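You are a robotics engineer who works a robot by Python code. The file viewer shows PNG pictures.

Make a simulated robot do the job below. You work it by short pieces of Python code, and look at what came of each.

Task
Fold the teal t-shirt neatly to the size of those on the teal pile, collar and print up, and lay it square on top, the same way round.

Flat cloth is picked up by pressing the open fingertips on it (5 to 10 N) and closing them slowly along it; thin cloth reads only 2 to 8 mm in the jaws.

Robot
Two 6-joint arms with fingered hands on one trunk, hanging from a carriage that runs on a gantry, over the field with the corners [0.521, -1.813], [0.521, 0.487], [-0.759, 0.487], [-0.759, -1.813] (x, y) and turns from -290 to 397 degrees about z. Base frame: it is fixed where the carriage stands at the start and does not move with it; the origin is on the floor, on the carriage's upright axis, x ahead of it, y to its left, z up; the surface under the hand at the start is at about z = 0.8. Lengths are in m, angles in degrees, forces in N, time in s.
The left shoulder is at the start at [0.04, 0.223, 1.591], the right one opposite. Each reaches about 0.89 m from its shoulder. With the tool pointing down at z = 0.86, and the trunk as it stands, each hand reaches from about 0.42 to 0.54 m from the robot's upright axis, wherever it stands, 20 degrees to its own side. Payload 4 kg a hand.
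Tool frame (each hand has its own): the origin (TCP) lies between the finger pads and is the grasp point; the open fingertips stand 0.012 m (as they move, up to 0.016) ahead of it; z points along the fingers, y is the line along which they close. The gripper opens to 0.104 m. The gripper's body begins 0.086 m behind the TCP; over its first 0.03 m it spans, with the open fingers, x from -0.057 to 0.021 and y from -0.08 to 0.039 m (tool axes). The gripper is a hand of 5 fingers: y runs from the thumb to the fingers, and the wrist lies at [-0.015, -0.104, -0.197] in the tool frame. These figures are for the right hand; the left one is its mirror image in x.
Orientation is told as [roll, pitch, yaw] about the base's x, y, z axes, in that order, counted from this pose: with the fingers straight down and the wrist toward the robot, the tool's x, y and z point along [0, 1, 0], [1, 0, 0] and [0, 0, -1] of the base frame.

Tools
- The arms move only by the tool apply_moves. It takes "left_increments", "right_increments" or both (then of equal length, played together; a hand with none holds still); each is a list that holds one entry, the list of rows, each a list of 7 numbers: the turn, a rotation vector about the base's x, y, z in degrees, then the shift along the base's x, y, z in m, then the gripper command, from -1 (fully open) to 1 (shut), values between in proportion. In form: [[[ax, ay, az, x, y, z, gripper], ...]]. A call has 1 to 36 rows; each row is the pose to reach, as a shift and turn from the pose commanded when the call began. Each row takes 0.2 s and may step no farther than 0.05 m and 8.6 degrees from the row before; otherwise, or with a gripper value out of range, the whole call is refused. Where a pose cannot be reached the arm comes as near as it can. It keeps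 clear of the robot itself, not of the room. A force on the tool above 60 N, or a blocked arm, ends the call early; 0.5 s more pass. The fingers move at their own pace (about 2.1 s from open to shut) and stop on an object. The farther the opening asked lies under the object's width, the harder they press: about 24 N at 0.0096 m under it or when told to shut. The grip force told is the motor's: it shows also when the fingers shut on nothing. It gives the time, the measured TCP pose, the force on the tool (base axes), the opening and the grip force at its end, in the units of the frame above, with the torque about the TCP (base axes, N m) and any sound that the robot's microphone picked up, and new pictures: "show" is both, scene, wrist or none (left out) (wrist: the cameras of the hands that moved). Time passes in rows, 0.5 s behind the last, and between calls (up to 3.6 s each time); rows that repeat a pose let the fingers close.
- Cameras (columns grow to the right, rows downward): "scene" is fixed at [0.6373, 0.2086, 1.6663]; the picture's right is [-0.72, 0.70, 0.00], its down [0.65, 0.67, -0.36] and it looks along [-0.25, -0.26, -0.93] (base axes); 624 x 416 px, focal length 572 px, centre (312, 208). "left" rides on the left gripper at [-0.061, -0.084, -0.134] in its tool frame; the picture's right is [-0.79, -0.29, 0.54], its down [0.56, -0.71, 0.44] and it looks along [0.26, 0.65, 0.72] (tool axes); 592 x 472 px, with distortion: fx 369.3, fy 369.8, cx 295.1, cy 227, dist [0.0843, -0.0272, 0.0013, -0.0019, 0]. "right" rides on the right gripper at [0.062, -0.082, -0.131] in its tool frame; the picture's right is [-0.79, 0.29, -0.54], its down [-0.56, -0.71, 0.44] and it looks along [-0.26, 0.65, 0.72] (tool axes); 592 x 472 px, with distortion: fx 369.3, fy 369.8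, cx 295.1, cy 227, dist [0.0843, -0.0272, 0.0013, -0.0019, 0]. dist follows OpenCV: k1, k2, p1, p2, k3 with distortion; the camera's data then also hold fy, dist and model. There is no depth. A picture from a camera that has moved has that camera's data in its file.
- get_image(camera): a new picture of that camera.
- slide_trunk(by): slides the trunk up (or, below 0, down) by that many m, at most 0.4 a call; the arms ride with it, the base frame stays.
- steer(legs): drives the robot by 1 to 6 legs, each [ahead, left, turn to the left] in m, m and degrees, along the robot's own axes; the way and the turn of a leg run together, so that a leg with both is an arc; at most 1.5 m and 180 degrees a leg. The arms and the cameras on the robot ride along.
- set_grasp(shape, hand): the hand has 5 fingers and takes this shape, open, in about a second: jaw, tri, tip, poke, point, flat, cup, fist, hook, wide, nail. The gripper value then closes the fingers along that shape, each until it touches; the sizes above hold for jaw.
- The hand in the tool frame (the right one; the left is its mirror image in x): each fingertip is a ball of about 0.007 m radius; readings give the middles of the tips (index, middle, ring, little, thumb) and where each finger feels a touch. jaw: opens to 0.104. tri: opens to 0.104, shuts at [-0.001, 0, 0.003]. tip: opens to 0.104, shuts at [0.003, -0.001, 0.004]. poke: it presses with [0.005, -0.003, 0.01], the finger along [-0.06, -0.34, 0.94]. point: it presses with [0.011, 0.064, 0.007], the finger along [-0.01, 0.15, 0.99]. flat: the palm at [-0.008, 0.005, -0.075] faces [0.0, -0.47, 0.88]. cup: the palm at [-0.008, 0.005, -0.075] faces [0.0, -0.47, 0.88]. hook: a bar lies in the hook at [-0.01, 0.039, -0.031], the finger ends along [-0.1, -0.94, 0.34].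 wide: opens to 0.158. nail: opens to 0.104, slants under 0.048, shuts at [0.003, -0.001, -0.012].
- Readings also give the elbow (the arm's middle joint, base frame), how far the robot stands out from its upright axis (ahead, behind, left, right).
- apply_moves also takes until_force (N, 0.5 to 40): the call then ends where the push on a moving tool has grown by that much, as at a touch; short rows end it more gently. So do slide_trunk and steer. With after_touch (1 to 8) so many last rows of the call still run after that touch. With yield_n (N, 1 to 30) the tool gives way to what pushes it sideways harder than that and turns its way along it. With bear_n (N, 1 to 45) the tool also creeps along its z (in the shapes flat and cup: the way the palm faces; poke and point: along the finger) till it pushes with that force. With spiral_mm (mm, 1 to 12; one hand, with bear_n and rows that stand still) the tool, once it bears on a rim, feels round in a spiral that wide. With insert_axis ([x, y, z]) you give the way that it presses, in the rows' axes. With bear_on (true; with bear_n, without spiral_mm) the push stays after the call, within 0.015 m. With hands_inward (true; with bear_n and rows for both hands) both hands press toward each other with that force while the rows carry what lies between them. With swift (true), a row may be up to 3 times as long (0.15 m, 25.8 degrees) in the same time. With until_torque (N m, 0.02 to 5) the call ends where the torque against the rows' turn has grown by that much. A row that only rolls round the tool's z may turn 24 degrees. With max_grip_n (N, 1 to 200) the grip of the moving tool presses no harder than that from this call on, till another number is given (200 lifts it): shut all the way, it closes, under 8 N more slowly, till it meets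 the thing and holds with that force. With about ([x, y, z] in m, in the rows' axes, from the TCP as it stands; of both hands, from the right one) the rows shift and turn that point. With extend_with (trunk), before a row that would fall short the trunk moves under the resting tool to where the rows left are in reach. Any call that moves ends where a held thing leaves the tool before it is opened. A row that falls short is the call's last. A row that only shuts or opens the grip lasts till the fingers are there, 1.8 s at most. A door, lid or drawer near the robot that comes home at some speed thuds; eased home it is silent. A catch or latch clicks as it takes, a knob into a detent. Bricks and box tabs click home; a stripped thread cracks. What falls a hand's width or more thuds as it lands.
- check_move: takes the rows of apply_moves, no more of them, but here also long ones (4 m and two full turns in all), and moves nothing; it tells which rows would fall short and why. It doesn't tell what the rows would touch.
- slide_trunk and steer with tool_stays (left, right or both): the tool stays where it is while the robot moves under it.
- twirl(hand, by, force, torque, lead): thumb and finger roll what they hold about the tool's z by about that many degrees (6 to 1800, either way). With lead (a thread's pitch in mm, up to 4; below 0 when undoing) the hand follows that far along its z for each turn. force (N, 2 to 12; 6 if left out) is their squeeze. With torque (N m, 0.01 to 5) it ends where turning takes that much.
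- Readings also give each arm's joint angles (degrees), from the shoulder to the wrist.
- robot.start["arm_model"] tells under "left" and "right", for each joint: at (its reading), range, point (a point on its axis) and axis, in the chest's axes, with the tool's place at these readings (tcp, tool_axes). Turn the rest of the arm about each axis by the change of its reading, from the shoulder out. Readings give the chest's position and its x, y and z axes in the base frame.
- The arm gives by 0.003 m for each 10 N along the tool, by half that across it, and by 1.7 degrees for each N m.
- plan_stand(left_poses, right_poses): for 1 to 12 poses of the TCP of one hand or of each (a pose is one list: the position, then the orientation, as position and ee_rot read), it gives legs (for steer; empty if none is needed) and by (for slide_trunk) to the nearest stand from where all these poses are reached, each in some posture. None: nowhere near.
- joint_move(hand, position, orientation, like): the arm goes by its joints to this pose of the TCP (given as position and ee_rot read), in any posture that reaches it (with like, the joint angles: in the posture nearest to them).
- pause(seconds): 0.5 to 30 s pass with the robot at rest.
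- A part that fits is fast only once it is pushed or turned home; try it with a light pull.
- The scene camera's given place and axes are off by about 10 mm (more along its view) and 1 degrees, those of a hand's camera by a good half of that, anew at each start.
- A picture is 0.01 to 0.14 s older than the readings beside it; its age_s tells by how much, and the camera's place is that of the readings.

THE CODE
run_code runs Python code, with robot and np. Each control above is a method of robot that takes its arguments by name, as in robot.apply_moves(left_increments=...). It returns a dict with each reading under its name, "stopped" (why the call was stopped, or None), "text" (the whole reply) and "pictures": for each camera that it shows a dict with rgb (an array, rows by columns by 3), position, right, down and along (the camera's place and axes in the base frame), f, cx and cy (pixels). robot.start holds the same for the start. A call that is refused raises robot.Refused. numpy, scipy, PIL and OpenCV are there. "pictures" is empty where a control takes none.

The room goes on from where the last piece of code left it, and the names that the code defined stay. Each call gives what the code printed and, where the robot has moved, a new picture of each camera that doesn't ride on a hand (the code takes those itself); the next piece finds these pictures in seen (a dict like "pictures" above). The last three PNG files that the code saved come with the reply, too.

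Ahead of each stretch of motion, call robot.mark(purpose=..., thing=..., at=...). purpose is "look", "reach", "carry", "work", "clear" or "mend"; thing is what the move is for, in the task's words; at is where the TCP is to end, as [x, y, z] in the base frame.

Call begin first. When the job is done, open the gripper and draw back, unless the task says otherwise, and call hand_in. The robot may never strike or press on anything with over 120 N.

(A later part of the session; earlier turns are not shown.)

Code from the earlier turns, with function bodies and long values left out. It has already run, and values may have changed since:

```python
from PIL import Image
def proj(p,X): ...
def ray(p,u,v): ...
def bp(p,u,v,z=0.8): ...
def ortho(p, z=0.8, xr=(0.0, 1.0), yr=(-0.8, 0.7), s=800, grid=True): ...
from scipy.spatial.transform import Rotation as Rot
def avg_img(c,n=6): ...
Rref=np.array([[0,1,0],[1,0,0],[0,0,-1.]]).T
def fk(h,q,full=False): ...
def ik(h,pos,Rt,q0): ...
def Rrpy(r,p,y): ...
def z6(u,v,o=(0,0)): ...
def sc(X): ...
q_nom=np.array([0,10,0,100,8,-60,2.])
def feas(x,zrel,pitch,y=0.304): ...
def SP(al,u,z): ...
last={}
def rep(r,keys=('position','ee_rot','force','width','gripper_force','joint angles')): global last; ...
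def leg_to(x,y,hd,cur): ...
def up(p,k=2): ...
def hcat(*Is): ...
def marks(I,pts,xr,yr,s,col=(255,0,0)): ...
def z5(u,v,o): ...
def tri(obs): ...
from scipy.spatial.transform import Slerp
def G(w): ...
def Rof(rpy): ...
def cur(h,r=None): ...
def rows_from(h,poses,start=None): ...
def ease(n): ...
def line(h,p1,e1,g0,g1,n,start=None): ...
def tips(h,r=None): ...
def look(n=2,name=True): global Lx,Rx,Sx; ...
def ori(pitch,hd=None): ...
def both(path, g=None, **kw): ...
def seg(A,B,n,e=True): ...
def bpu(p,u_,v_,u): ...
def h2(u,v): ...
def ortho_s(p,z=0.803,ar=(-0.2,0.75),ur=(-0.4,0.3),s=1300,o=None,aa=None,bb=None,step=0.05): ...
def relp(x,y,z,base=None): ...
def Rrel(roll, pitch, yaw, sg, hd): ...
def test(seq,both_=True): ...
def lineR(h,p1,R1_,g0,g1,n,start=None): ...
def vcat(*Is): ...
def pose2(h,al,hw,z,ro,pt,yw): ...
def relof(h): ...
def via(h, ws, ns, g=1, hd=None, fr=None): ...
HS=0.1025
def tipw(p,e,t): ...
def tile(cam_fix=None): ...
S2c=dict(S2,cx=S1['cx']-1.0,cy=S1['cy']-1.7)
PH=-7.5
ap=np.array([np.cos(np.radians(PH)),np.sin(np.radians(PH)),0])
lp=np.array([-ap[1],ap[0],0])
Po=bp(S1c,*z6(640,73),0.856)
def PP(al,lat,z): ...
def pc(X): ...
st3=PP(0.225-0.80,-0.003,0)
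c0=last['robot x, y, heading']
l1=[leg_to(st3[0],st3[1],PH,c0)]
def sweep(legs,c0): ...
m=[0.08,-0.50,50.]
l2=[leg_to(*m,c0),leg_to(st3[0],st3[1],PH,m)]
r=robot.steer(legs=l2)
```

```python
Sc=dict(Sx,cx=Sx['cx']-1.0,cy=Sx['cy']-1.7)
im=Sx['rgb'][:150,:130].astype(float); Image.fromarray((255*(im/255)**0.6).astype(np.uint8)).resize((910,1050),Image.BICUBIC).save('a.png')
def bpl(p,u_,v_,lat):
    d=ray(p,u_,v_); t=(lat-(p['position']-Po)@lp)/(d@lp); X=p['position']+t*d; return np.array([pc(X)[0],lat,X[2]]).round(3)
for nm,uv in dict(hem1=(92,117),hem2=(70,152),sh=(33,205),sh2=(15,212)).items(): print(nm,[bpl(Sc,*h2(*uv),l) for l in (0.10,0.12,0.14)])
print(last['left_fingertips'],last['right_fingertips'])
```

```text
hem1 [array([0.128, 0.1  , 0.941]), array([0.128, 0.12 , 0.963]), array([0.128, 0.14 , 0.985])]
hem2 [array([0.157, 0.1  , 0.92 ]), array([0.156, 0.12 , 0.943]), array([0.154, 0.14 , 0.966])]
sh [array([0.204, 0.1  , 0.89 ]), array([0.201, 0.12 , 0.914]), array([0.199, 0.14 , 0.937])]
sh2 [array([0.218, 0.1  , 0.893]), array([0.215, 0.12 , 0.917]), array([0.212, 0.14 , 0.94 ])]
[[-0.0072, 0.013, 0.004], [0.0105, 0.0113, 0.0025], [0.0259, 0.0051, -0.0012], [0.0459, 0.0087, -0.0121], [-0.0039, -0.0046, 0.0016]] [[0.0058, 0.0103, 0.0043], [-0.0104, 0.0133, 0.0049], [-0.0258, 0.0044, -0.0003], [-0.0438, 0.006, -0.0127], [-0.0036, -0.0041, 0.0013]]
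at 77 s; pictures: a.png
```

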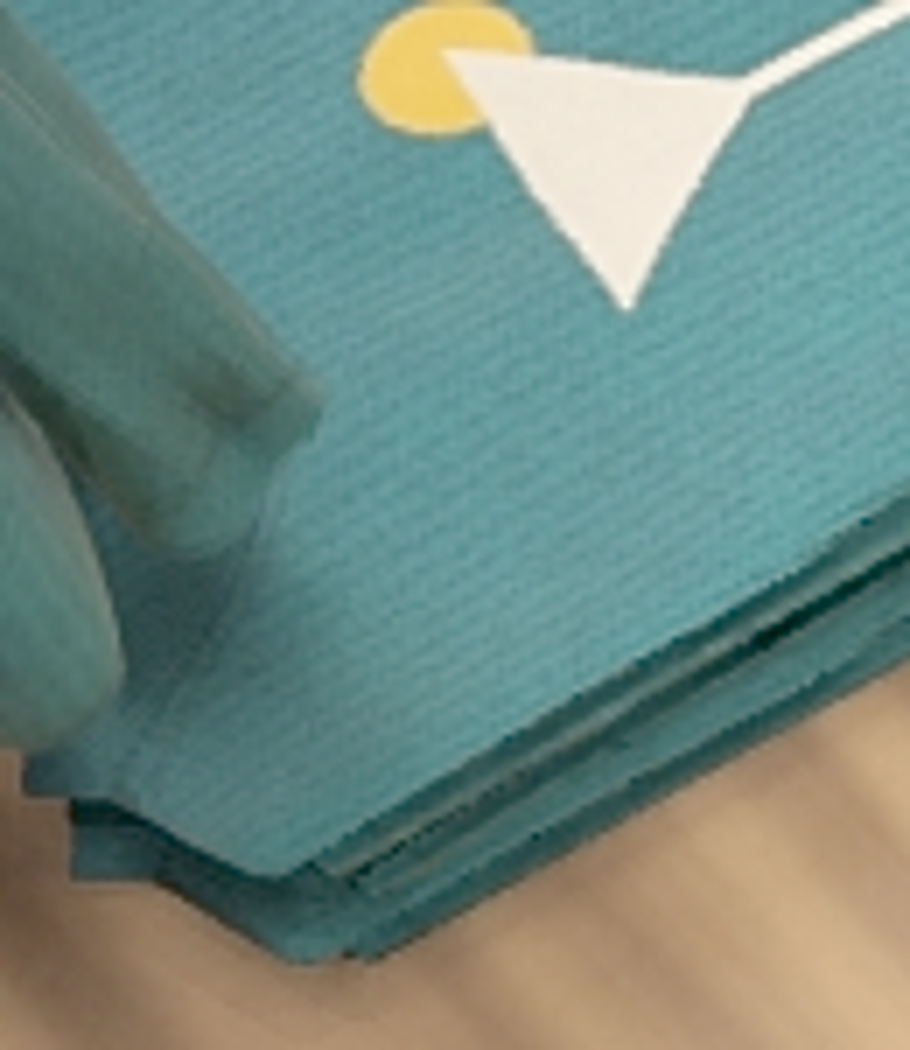

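```python
LC=-0.003
def viaP(h,ws,ns):
    # ws: (along,half width,z,roll,pitch,yaw,grip) in the pile's frame
    sg=1 if h=='left' else -1; p,e=cur(h); R_=Rof(e); out=[]; g=GR[0]
    for w,n in zip(ws,ns):
        p1=PP(w[0],LC+sg*w[1],w[2]); R1_=Rrel(w[3],w[4],w[5],sg,PH); sl=Slerp([0,1],Rot.concatenate([R_,R1_]))
        out+=[(p+(p1-p)*t,sl(min(t,1.0)),g+(w[6]-g)*t) for t in np.arange(1,n+1)/n]; p,R_,g=p1,R1_,w[6]
    return out
GR=[1.0]
def mvP(ws,ns): return {h+'_increments':rows_from(h,viaP(h,ws,ns)) for h in ('left','right')}
ws1=[(0.235,HS,1.215,15,-20,11,1),(0.249,HS,1.19,15,-22,11,1),(0.247,HS,1.162,15,-22,11,1),(0.20,HS,1.14,15,-22,11,1),(0.12,HS,1.075,16,-22,12,1)]
ws2=[(0.03,HS,0.99,16,-24,12,1),(-0.06,HS,0.905,13,-28,10,1),(-0.103,HS,0.886,11,-30,8,1)]
c=robot.check_move(**mvP(ws1+ws2,(4,2,2,3,5,3,3,2))); print([l for l in c['text'].split('\n') if 'fingertips' not in l])
for w in ws1+ws2:
    q,e=ik('left',np.array([w[0]+0.576,HS,w[2]-1.511]),Rrel(*w[3:6],1,0).as_matrix()@Rref,q_nom); print(w[:3],q.round(0),round(e,3))
if c['text'].startswith('every row'):
    robot.mark(purpose='carry',thing='teal t-shirt',at=[float(v) for v in PP(0.12,LC+HS,1.075)])
    r=robot.apply_moves(**mvP(ws1,(5,2,3,4,7))); rep(r); look()
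    im=Sx['rgb'][:150,:220].astype(float); Image.fromarray((255*(im/255)**0.7).astype(np.uint8)).resize((1320,900),Image.BICUBIC).save('a.png')
```

```text
['left hand would fall short: row 8 (row 8: the arm is stretched; short by 0.013 m and 0.0 degrees; another posture of the arm reaches the last pose; with extend_with the robot looks for a place from which the rows are in reach)', 'right hand would fall short: row 8 (row 8: the arm is stretched; short by 0.007 m and 0.0 degrees; another posture of the arm reaches the last pose; with extend_with the robot looks for a place from which the rows are in reach)']
(0.235, 0.1025, 1.215) [ 59.  -8.   0.  40.  19. -44. -11.] 0.0
(0.249, 0.1025, 1.19) [ 66.  -7.   0.  22.  28. -32. -20.] 0.0
(0.247, 0.1025, 1.162) [ 67.  -7.   0.  15.  33. -26. -26.] 0.033
(0.2, 0.1025, 1.14) [ 46.  -8.   0.  49.  21. -40. -15.] 0.0
(0.12, 0.1025, 1.075) [ 29.  -9.   0.  69.  23. -43. -18.] 0.0
(0.03, 0.1025, 0.99) [ 12.  -9.   0.  78.  30. -36. -28.] 0.0
(-0.06, 0.1025, 0.905) [ -1.  -9.   0.  78.  47. -22. -50.] 0.0
(-0.103, 0.1025, 0.886) [ -8.  -9.   0.  81.  57. -16. -62.] 0.0
at 78 s; pictures: scene
```

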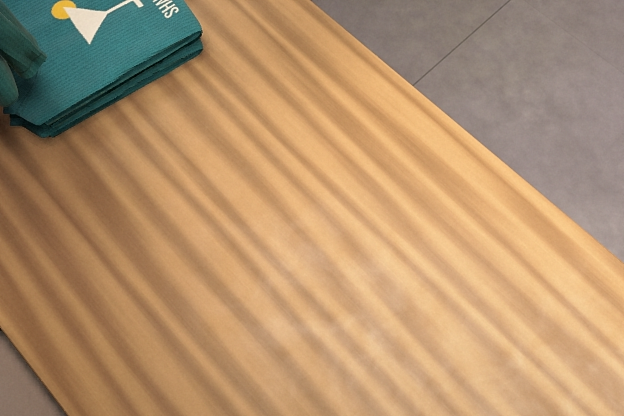

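```python
ws1=[(0.245,HS,1.215,15,-20,11,1),(0.258,HS,1.19,15,-21,11,1),(0.256,HS,1.162,15,-22,11,1),(0.205,HS,1.14,16,-22,12,1),(0.12,HS,1.075,17,-22,13,1)]
ws2=[(0.03,HS,0.99,17,-24,13,1),(-0.06,HS,0.905,14,-28,11,1),(-0.103,HS,0.886,12,-30,9,1)]
for w in ws1+ws2:
    q,e=ik('left',np.array([w[0]+0.541,HS,w[2]-1.511]),Rrel(*w[3:6],1,0).as_matrix()@Rref,q_nom); print(w[:3],q.round(0),round(e,3))
robot.mark(purpose='carry',thing='teal t-shirt',at=[float(v) for v in PP(0.12,LC+HS,1.075)])
r=robot.steer(legs=[[0.035,0,0]]); rep(r)
c=robot.check_move(**mvP(ws1+ws2,(4,2,2,3,5,3,3,2))); print([l for l in c['text'].split('\n') if 'fingertips' not in l])
if c['text'].startswith('every row'):
    r=robot.apply_moves(**mvP(ws1,(4,2,3,4,7))); rep(r); look()
    im=Sx['rgb'][:150,:220].astype(float); Image.fromarray((255*(im/255)**0.7).astype(np.uint8)).resize((1320,900),Image.BICUBIC).save('a.png')
```

```text
(0.245, 0.1025, 1.215) [ 51.  -9.   0.  54.  16. -51.  -8.] 0.0
(0.258, 0.1025, 1.19) [ 54.  -8.   0.  45.  20. -43. -12.] 0.0
(0.256, 0.1025, 1.162) [ 53.  -8.   0.  42.  22. -39. -15.] 0.0
(0.205, 0.1025, 1.14) [ 40.  -8.   0.  62.  21. -46. -14.] 0.0
(0.12, 0.1025, 1.075) [ 23.  -9.   0.  78.  24. -48. -19.] 0.0
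(0.03, 0.1025, 0.99) [  7.  -9.   0.  85.  32. -39. -30.] 0.0
(-0.06, 0.1025, 0.905) [ -7.  -8.   0.  84.  50. -24. -52.] 0.0
(-0.103, 0.1025, 0.886) [-13.  -8.   0.  86.  62. -18. -65.] 0.0
t 79.6 stopped None base [-0.1136, -0.4535, -7.4] chest [-0.1139, -0.4522, 1.5111]
  left {'position': [0.6463, -0.4513, 1.2548], 'ee_rot': [-15.7, -15.3, -19.5], 'force': [0.0, -0.4, -0.7], 'width': 0.008, 'gripper_force': 23.7, 'joint angles': [49.8, -9.7, 0.0, 66.5, 13.6, -65.9, -4.0]}
  right {'position': [0.619, -0.6542, 1.254], 'ee_rot': [16.2, -14.5, 4.2], 'force': [0.1, 0.0, -0.8], 'width': 0.0046, 'gripper_force': 23.5, 'joint angles': [50.0, -9.0, 0.0, 66.4, 14.2, -66.6, -3.4]}
['every row is in reach']
t 84.2 stopped None base [-0.1135, -0.4535, -7.4] chest [-0.1136, -0.4522, 1.5112]
  left {'position': [0.5548, -0.4401, 1.0755], 'ee_rot': [-16.9, -22.1, -20.5], 'force': [0.2, -0.2, -0.7], 'width': 0.008, 'gripper_force': 24.1, 'joint angles': [22.7, -9.2, 0.0, 78.3, 23.5, -47.5, -18.6]}
  right {'position': [0.5279, -0.6434, 1.0748], 'ee_rot': [16.9, -21.9, 5.4], 'force': [0.4, -0.1, -0.7], 'width': 0.0046, 'gripper_force': 24.3, 'joint angles': [22.6, -8.3, 0.0, 78.6, 24.2, -47.7, -18.5]}
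at 85 s; pictures: scene, b.png, a.png
```

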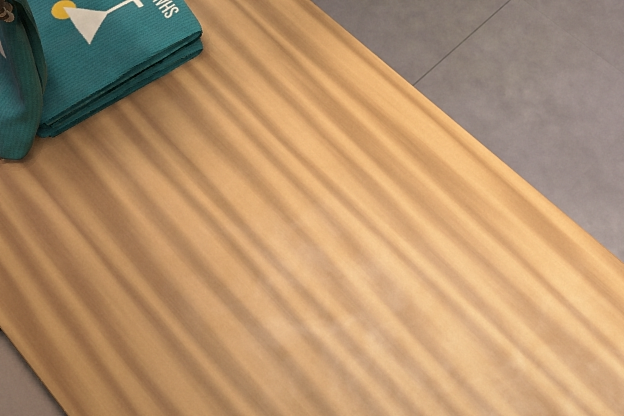

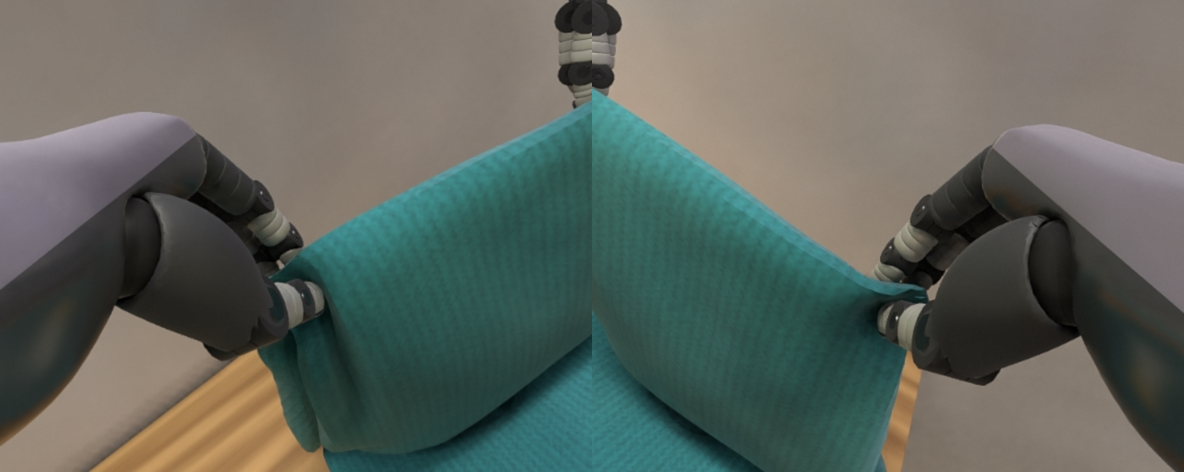

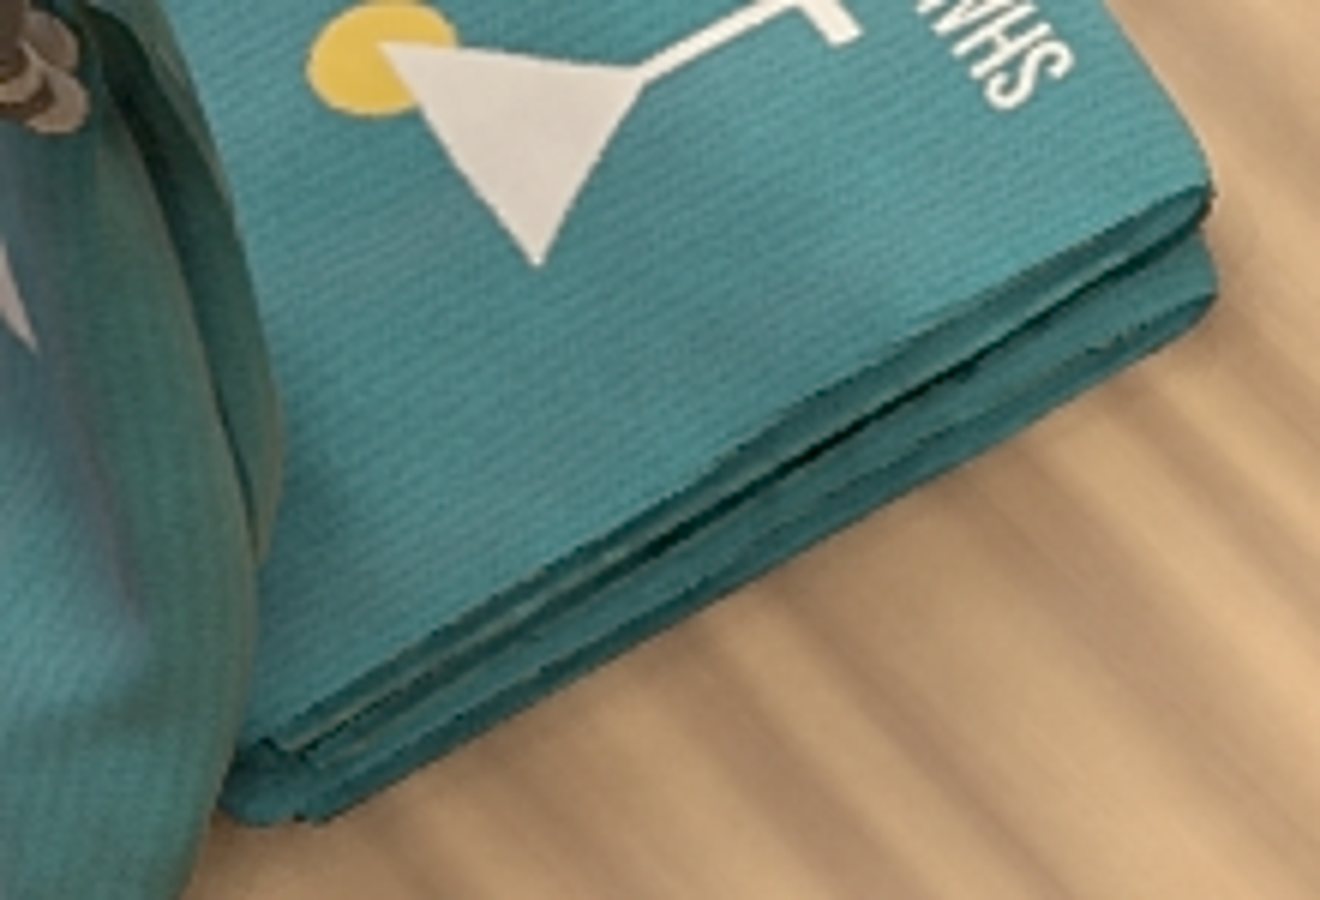

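```python
ws2=[(0.03,HS,0.997,17,-24,13,1),(-0.065,HS,0.915,14,-28,11,1),(-0.098,HS,0.89,12,-30,9,1)]
robot.mark(purpose='carry',thing='teal t-shirt',at=[float(v) for v in PP(-0.098,LC+HS,0.89)])
r=robot.apply_moves(**mvP(ws2,(8,8,5))); rep(r); look()
def pv():
    Sc=dict(Sx,cx=Sx['cx']-1.0,cy=Sx['cy']-1.7)
    im=Sx['rgb'][:170,:240].astype(float); Image.fromarray((255*(im/255)**0.7).astype(np.uint8)).resize((1200,850),Image.BICUBIC).save('a.png')
    k=dict(ar=(-0.2,0.22),ur=(-0.18,0.32),s=1500,o=Po,aa=lp,bb=ap)
    hcat(ortho_s(S2c,0.856,**k),ortho_s(Sc,0.88,**k)).save('c.png')
pv()
```

```text
t 89.4 stopped None base [-0.1135, -0.4535, -7.4] chest [-0.1133, -0.4522, 1.5112]
  left {'position': [0.3397, -0.4112, 0.8901], 'ee_rot': [-12.4, -30.0, -16.4], 'force': [0.5, -0.7, -0.1], 'width': 0.008, 'gripper_force': 23.9, 'joint angles': [-12.3, -8.9, 0.0, 86.1, 59.7, -18.8, -63.5]}
  right {'position': [0.313, -0.6151, 0.8905], 'ee_rot': [12.1, -29.9, 1.7], 'force': [0.6, 0.0, 0.2], 'width': 0.0046, 'gripper_force': 24.1, 'joint angles': [-12.3, -8.1, 0.0, 86.4, 59.7, -19.1, -62.9]}
at 90 s; pictures: scene, b.png, a.png, c.png
```

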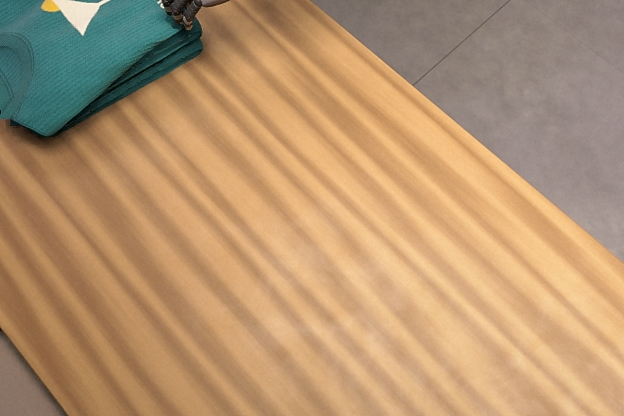

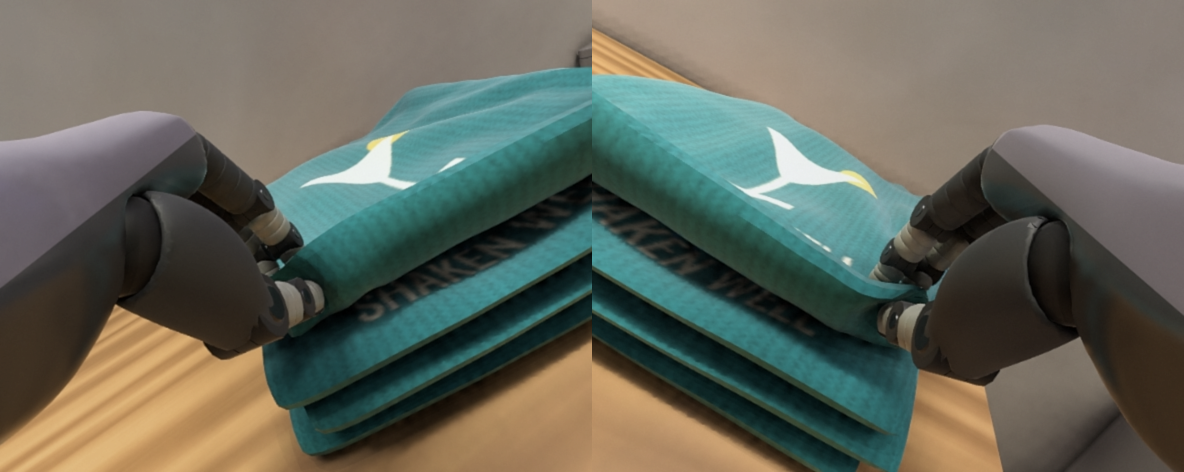

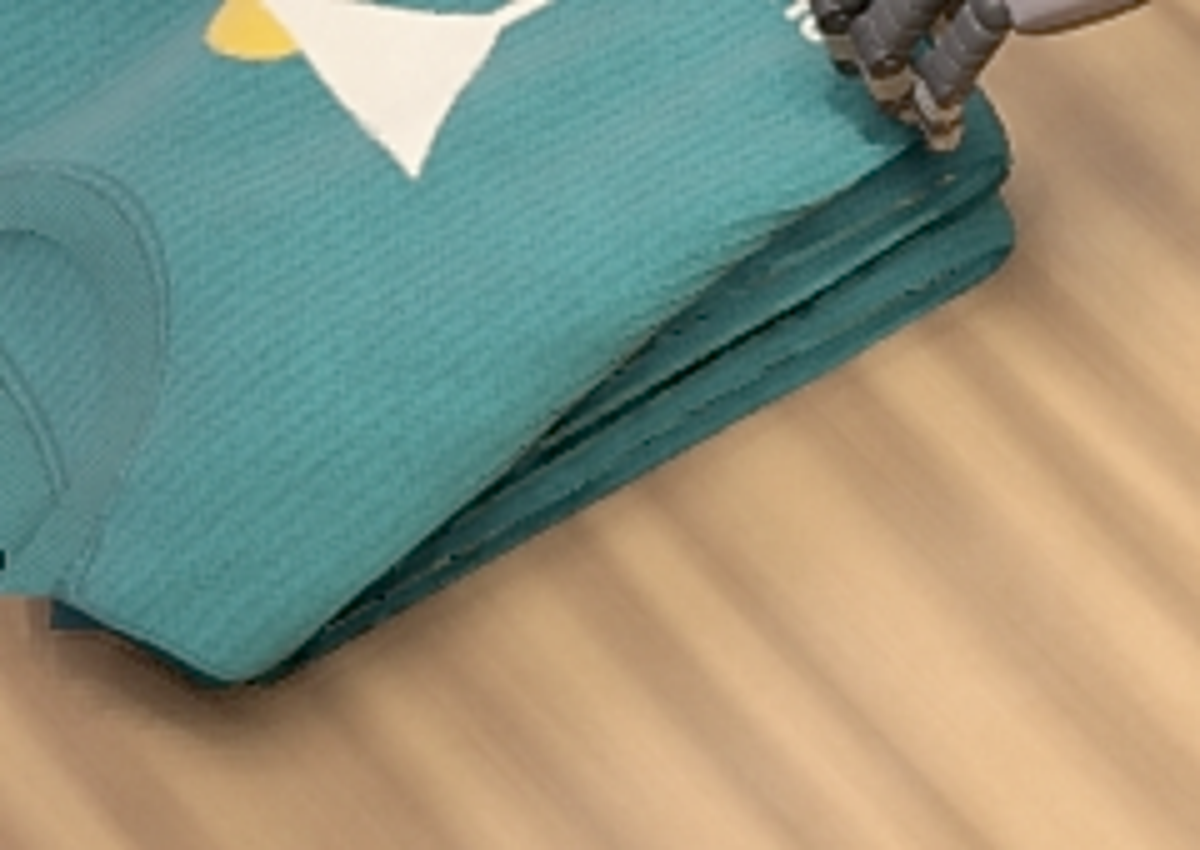

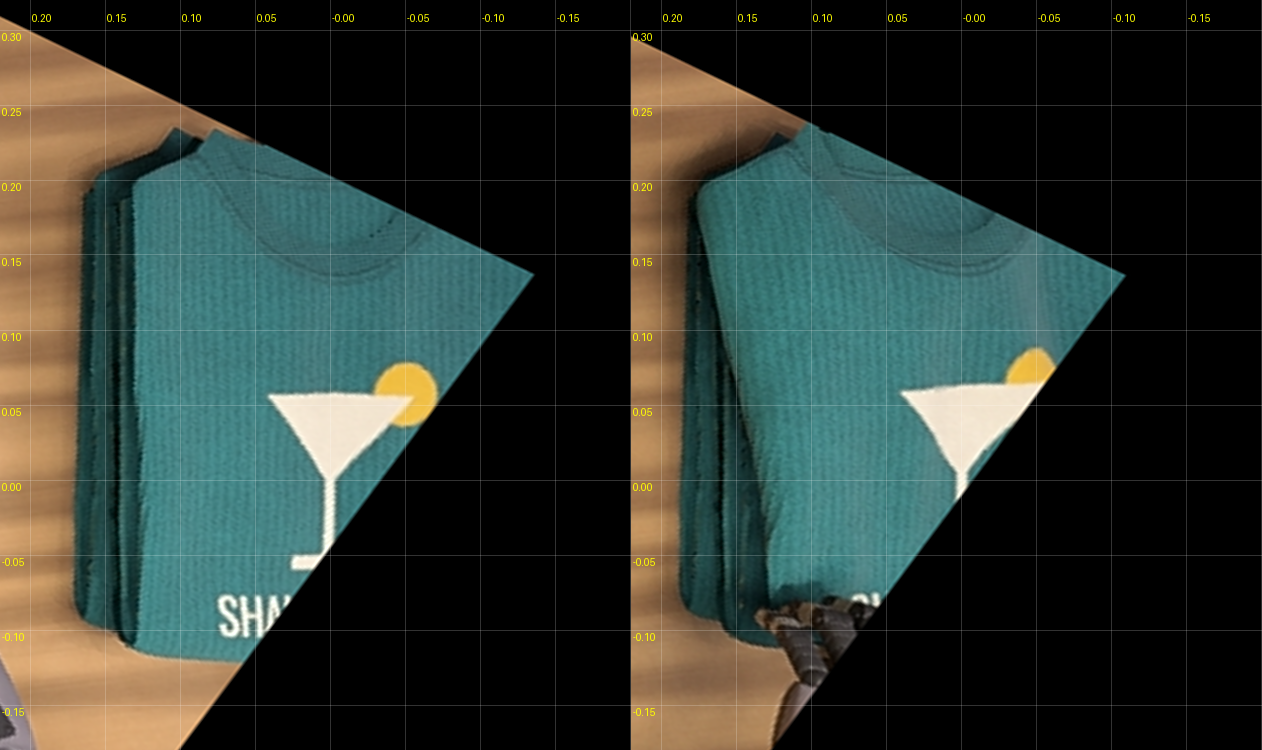

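```python
ws3=[(-0.102,HS,0.889,12,-30,9,1),(-0.104,HS,0.891,12,-30,9,G(0.042)),(-0.15,HS+0.004,0.912,13,-28,10,G(0.052)),(-0.165,0.15,0.98,11,-14,11,G(0.06)),(-0.15,0.195,1.07,8,-2,12,G(0.06))]
ns=(1,5,4,4,5)
c=robot.check_move(**mvP(ws3,ns)); print([l for l in c['text'].split('\n') if 'fingertips' not in l])
if c['text'].startswith('every row'):
    robot.mark(purpose='clear',thing='teal t-shirt',at=[float(v) for v in PP(-0.15,0.192,1.07)])
    r=robot.apply_moves(**mvP(ws3,ns)); rep(r); look(3); pv(); GR[0]=G(0.06)
```

```text
["left hand would fall short: row 11, 12, 13, 14, 15, 16, 17, 18, 19 (row 11: the arm would meet the robot's body; short by 0.017 m and 3.0 degrees; another posture of the arm reaches the last pose; with extend_with the robot looks for a place from which the rows are in reach)", "right hand would fall short: row 12, 13, 14, 15, 16, 17, 18, 19 (row 12: the arm would meet the robot's body; short by 0.008 m and 1.0 degrees; another posture of the arm reaches the last pose; with extend_with the robot looks for a place from which the rows are in reach)"]
at 90 s; pictures: scene
```

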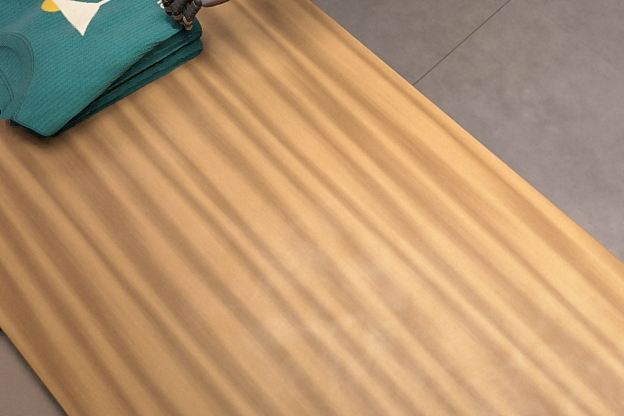

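```python
ws3=[(-0.102,HS,0.889,12,-30,9,1),(-0.104,HS,0.891,12,-30,9,G(0.042)),(-0.15,HS+0.008,0.912,14,-28,11,G(0.052)),(-0.165,0.175,0.97,13,-16,12,G(0.06)),(-0.14,0.215,1.06,11,-2,13,G(0.06))]
c=robot.check_move(**mvP(ws3,ns)); print([l for l in c['text'].split('\n') if 'fingertips' not in l])
if c['text'].startswith('every row'):
    robot.mark(purpose='clear',thing='teal t-shirt',at=[float(v) for v in PP(-0.14,0.212,1.06)])
    r=robot.apply_moves(**mvP(ws3,ns)); rep(r); look(3); pv(); GR[0]=G(0.06)
```

```text
['every row is in reach']
t 95.5 stopped None base [-0.1135, -0.4535, -7.4] chest [-0.1138, -0.4522, 1.5111]
  left {'position': [0.3101, -0.2948, 1.0601], 'ee_rot': [-10.7, -2.1, -20.6], 'force': [-0.2, -0.2, -0.6], 'width': 0.0609, 'gripper_force': 0.1, 'joint angles': [-11.7, 1.1, 0.0, 125.2, 18.0, -76.7, -7.4]}
  right {'position': [0.2546, -0.7214, 1.0602], 'ee_rot': [11.0, -2.3, 5.2], 'force': [-0.1, -0.3, -0.1], 'width': 0.0595, 'gripper_force': 0.0, 'joint angles': [-12.1, 3.6, 0.0, 125.3, 19.7, -75.6, -5.7]}
at 95 s; pictures: scene, b.png, a.png, c.png
```

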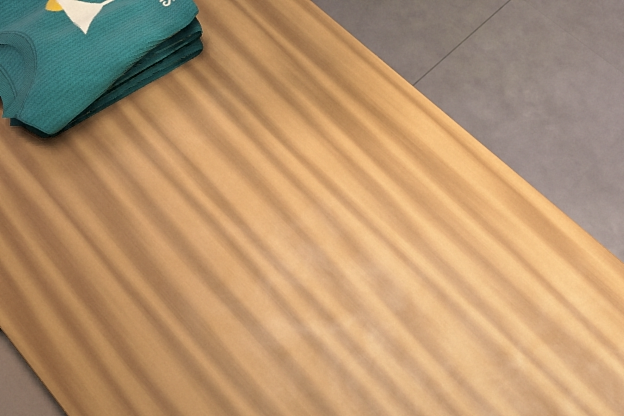

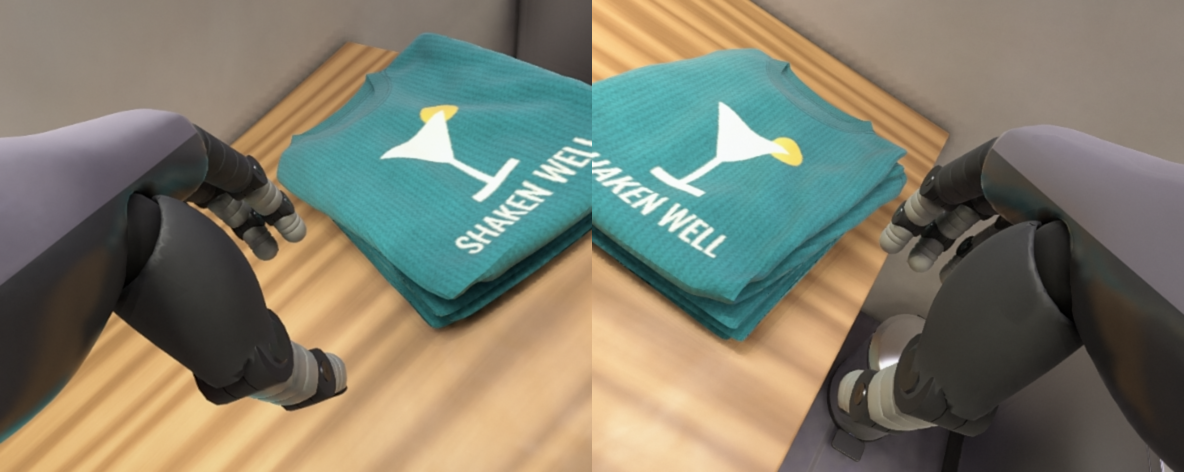

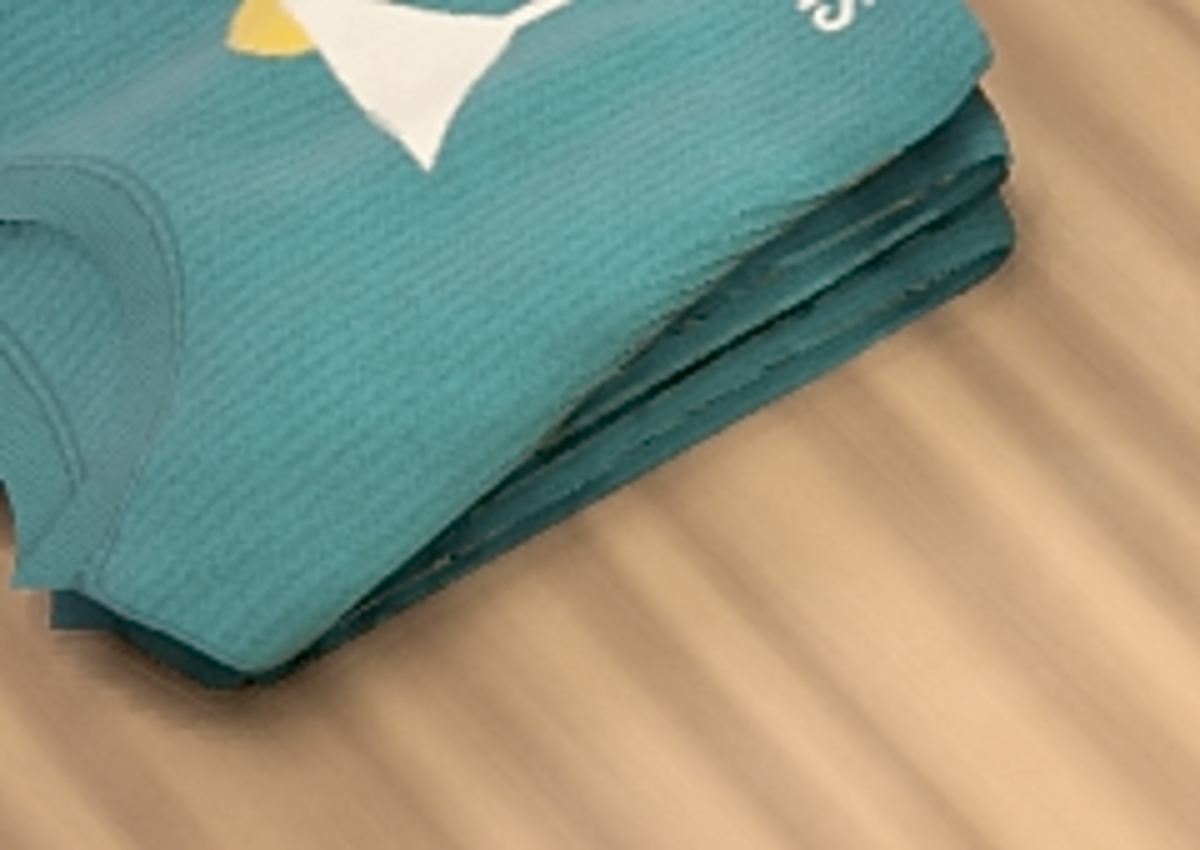

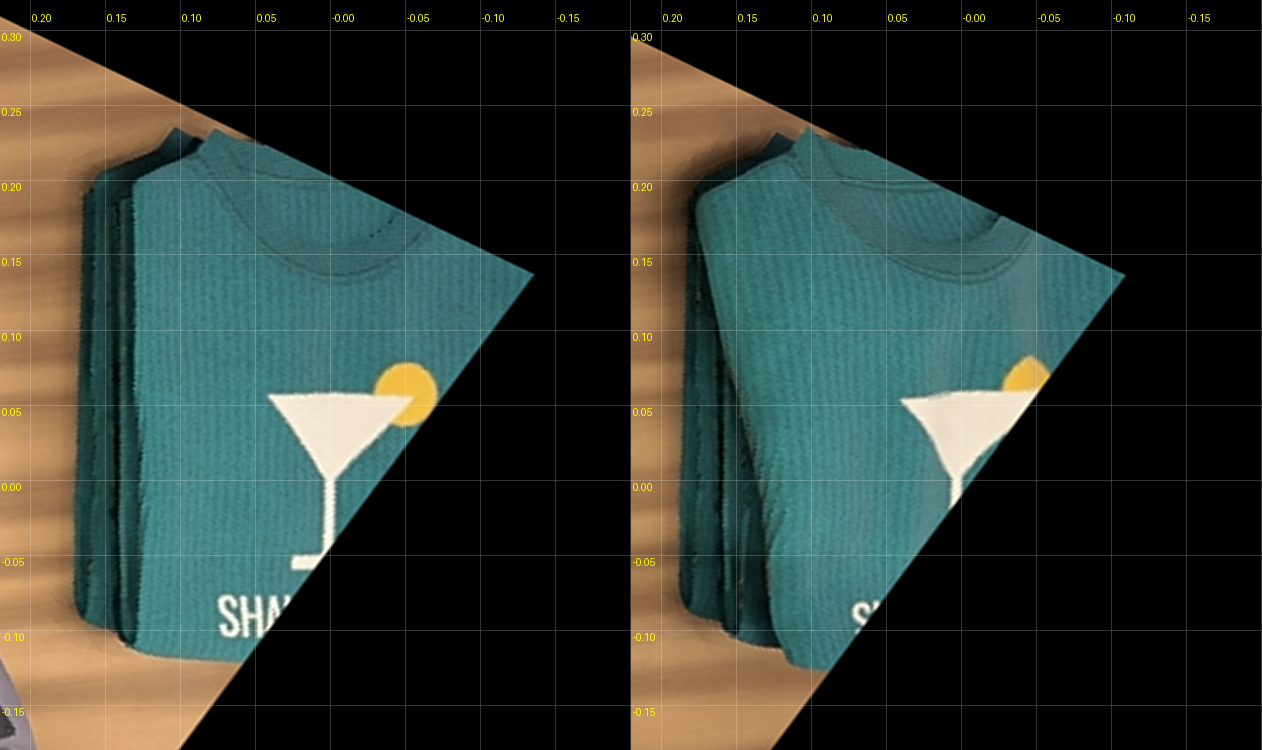

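```python
S4=dict(avg_img('scene',5)); S4['cx']-=1.0; S4['cy']-=1.7; L4=avg_img('left',5); R4=avg_img('right',5)
Image.fromarray(L4['rgb'][10:350,252:592]).resize((1360,1360),Image.BICUBIC).save('a.png')
Image.fromarray(R4['rgb'][20:360,0:340]).resize((1360,1360),Image.BICUBIC).save('b.png')
k=dict(ar=(-0.2,0.2),ur=(-0.18,0.30),s=1500,o=Po,aa=lp,bb=ap)
hcat(ortho_s(L4,0.875,**k),ortho_s(R4,0.875,**k)).save('c.png')
```

```text
at 95 s; pictures: a.png, b.png, c.png
```

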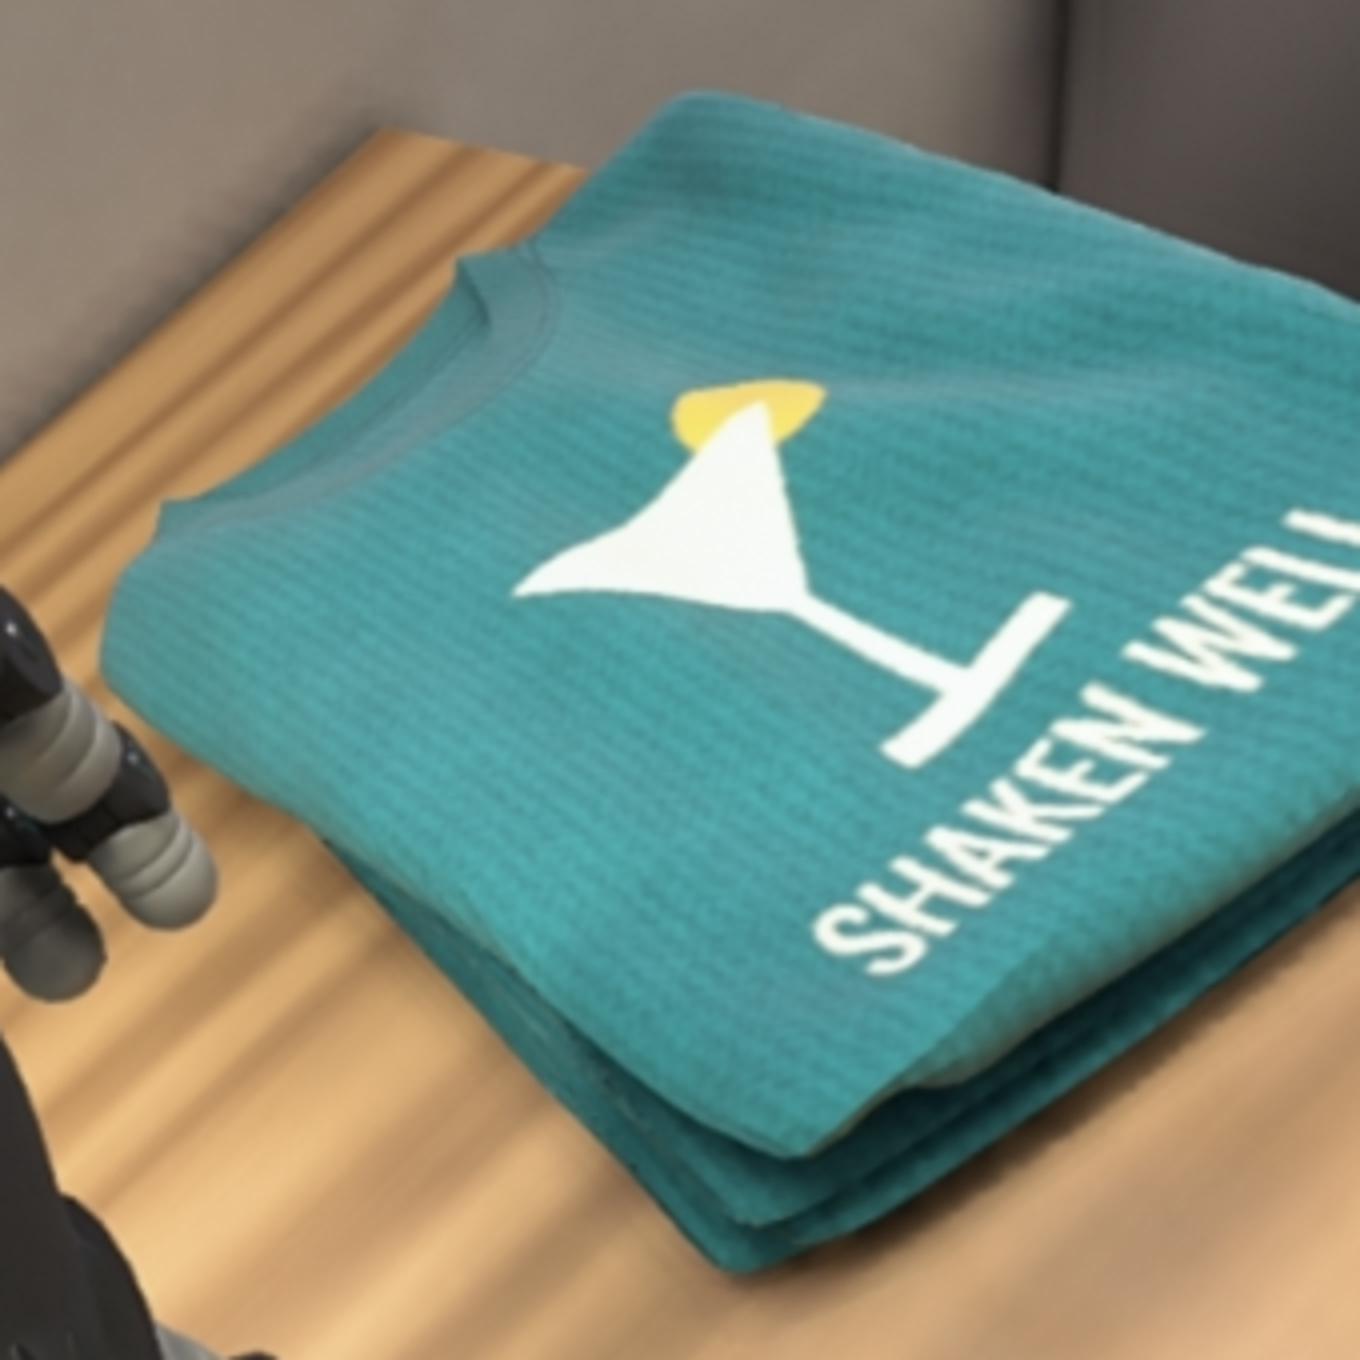

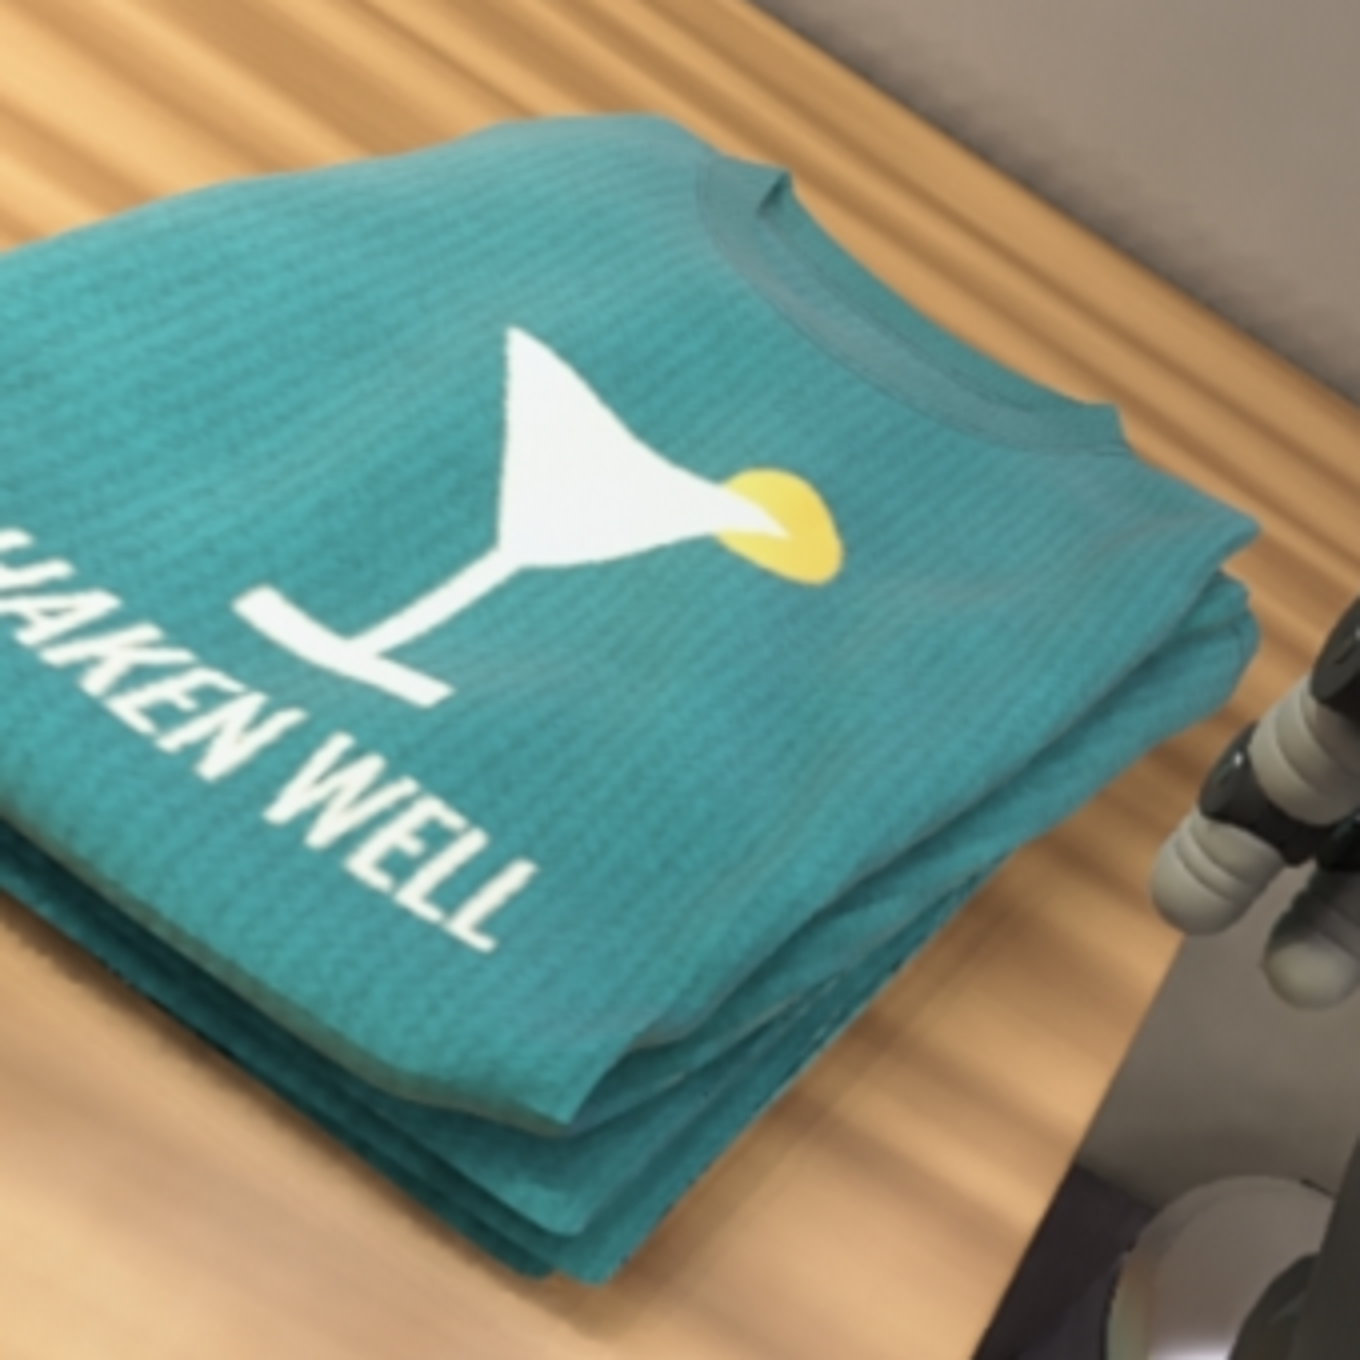

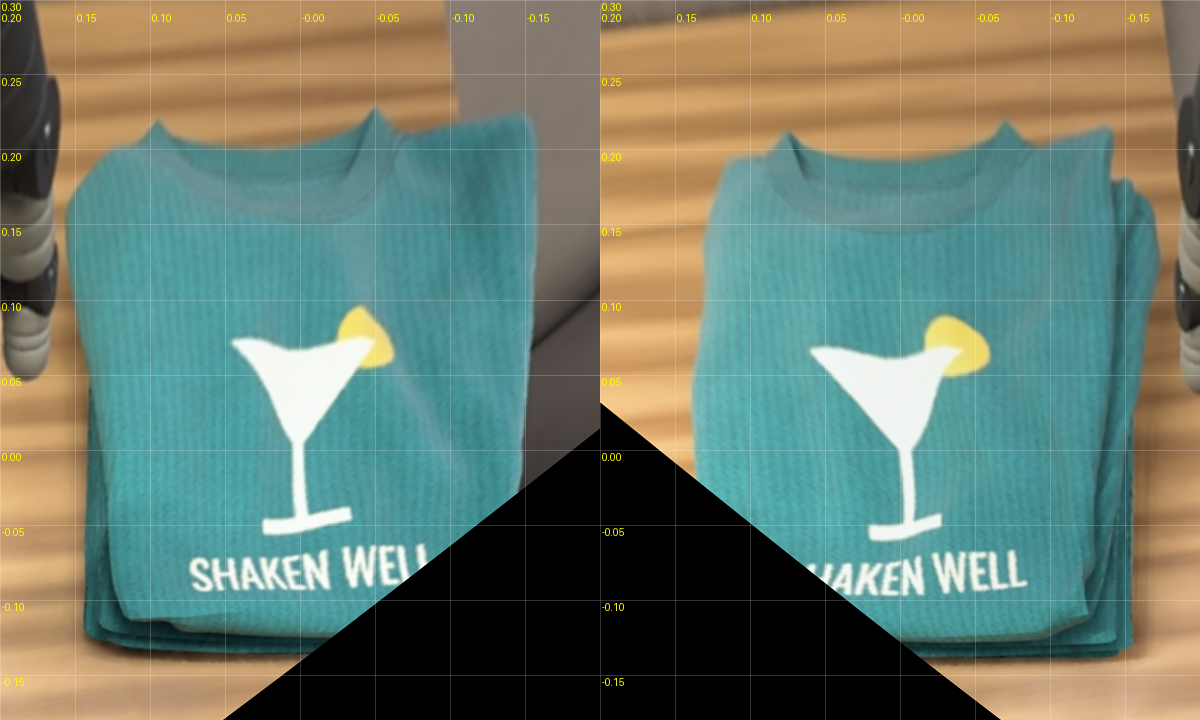

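```python
def z4(u,v,o): return ((u+.5)/4-.5+o[0],(v+.5)/4-.5+o[1])
oL=(252,10); oR=(0,20)
def show(nm,obs):
    X,res=tri(obs); print(nm,pc(X),round(X[2],3),res)
show('glass L',[(S4,z5(430,172,(0,0))),(L4,z4(513,597,oL)),(R4,z4(511,326,oR))])
show('glass R',[(L4,z4(763,401,oL)),(R4,z4(790,537,oR))])
show('stem',[(S4,z5(515,22,(0,0))),(L4,z4(800,603,oL)),(R4,z4(510,557,oR))])
show('neck L',[(S4,z5(15,587,(0,0))),(L4,z4(160,502,oL)),(R4,z4(790,172,oR))])
show('neck R',[(L4,z4(457,260,oL)),(R4,z4(1113,405,oR))])
show('shoulder L',[(S4,z5(258,672,(0,0))),(L4,z4(102,675,oL))])
show('shoulder R',[(L4,z4(690,93,oL)),(R4,z4(1260,530,oR))])
show('fold corner L',[(S4,z5(992,60,(0,0))),(L4,z4(795,1158,oL))])
show('pile low corner L',[(S4,z5(1012,245,(0,0))),(L4,z4(738,1275,oL))])
for nm,uv,zs in (('hem R',(1258,645),(0.845,0.855,0.865)),('hem R2',(1190,725),(0.845,0.855,0.865)),('hem R3',(1010,850),(0.845,0.855)),('fold corner R',(570,1122),(0.87,0.88)),('pile top corner R',(570,1235),(0.835,0.845)),('pile low corner R',(600,1287),(0.805,0.815)),('pile low edge R',(900,970),(0.805,0.815))):
    print(nm,[(z,pc(bp(R4,*z4(*uv,oR),z))) for z in zs])
print(pc(R4['position']),R4['position'][2],pc(L4['position']))
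```

```text
glass L [0.056 0.051] 0.889 [array([-0.3,  1. ]), array([ 2.4, -0.1]), array([-0.5, -1.8])]
glass R [ 0.064 -0.044] 0.881 [array([1. , 1.2]), array([ 1. , -1.3])]
stem [ 0.002 -0.001] 0.874 [array([-0.9,  1. ]), array([3.2, 0.3]), array([-0.9, -1.8])]
neck L [0.237 0.089] 0.86 [array([0.5, 1.1]), array([2.1, 0.1]), array([ 0.3, -2.1])]
neck R [ 0.249 -0.061] 0.857 [array([0.8, 1.3]), array([ 0.9, -1.3])]
shoulder L [0.19  0.153] 0.85 [array([-0.5, -0.3]), array([-0.1,  0.5])]
shoulder R [ 0.206 -0.143] 0.882 [array([0.8, 1.3]), array([ 0.9, -1.3])]
fold corner L [-0.118  0.12 ] 0.888 [array([-0.9, -0.4]), array([-0.1,  1.9])]
pile low corner L [-0.103  0.132] 0.813 [array([-0.5, -0.1]), array([0. , 1.1])]
hem R [(0.845, array([ 0.196, -0.166])), (0.855, array([ 0.184, -0.167])), (0.865, array([ 0.171, -0.168]))]
hem R2 [(0.845, array([ 0.139, -0.166])), (0.855, array([ 0.129, -0.167])), (0.865, array([ 0.118, -0.168]))]
hem R3 [(0.845, array([ 0.047, -0.15 ])), (0.855, array([ 0.039, -0.152]))]
fold corner R [(0.87, array([-0.106, -0.124])), (0.88, array([-0.11 , -0.127]))]
pile top corner R [(0.835, array([-0.113, -0.135])), (0.845, array([-0.116, -0.137]))]
pile low corner R [(0.805, array([-0.108, -0.144])), (0.815, array([-0.111, -0.146]))]
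pile low edge R [(0.805, array([ 0.015, -0.145])), (0.815, array([ 0.009, -0.146]))]
[-0.234 -0.203] 1.1965 [-0.236  0.196]
at 95 s; pictures: none, as the robot has not moved
```

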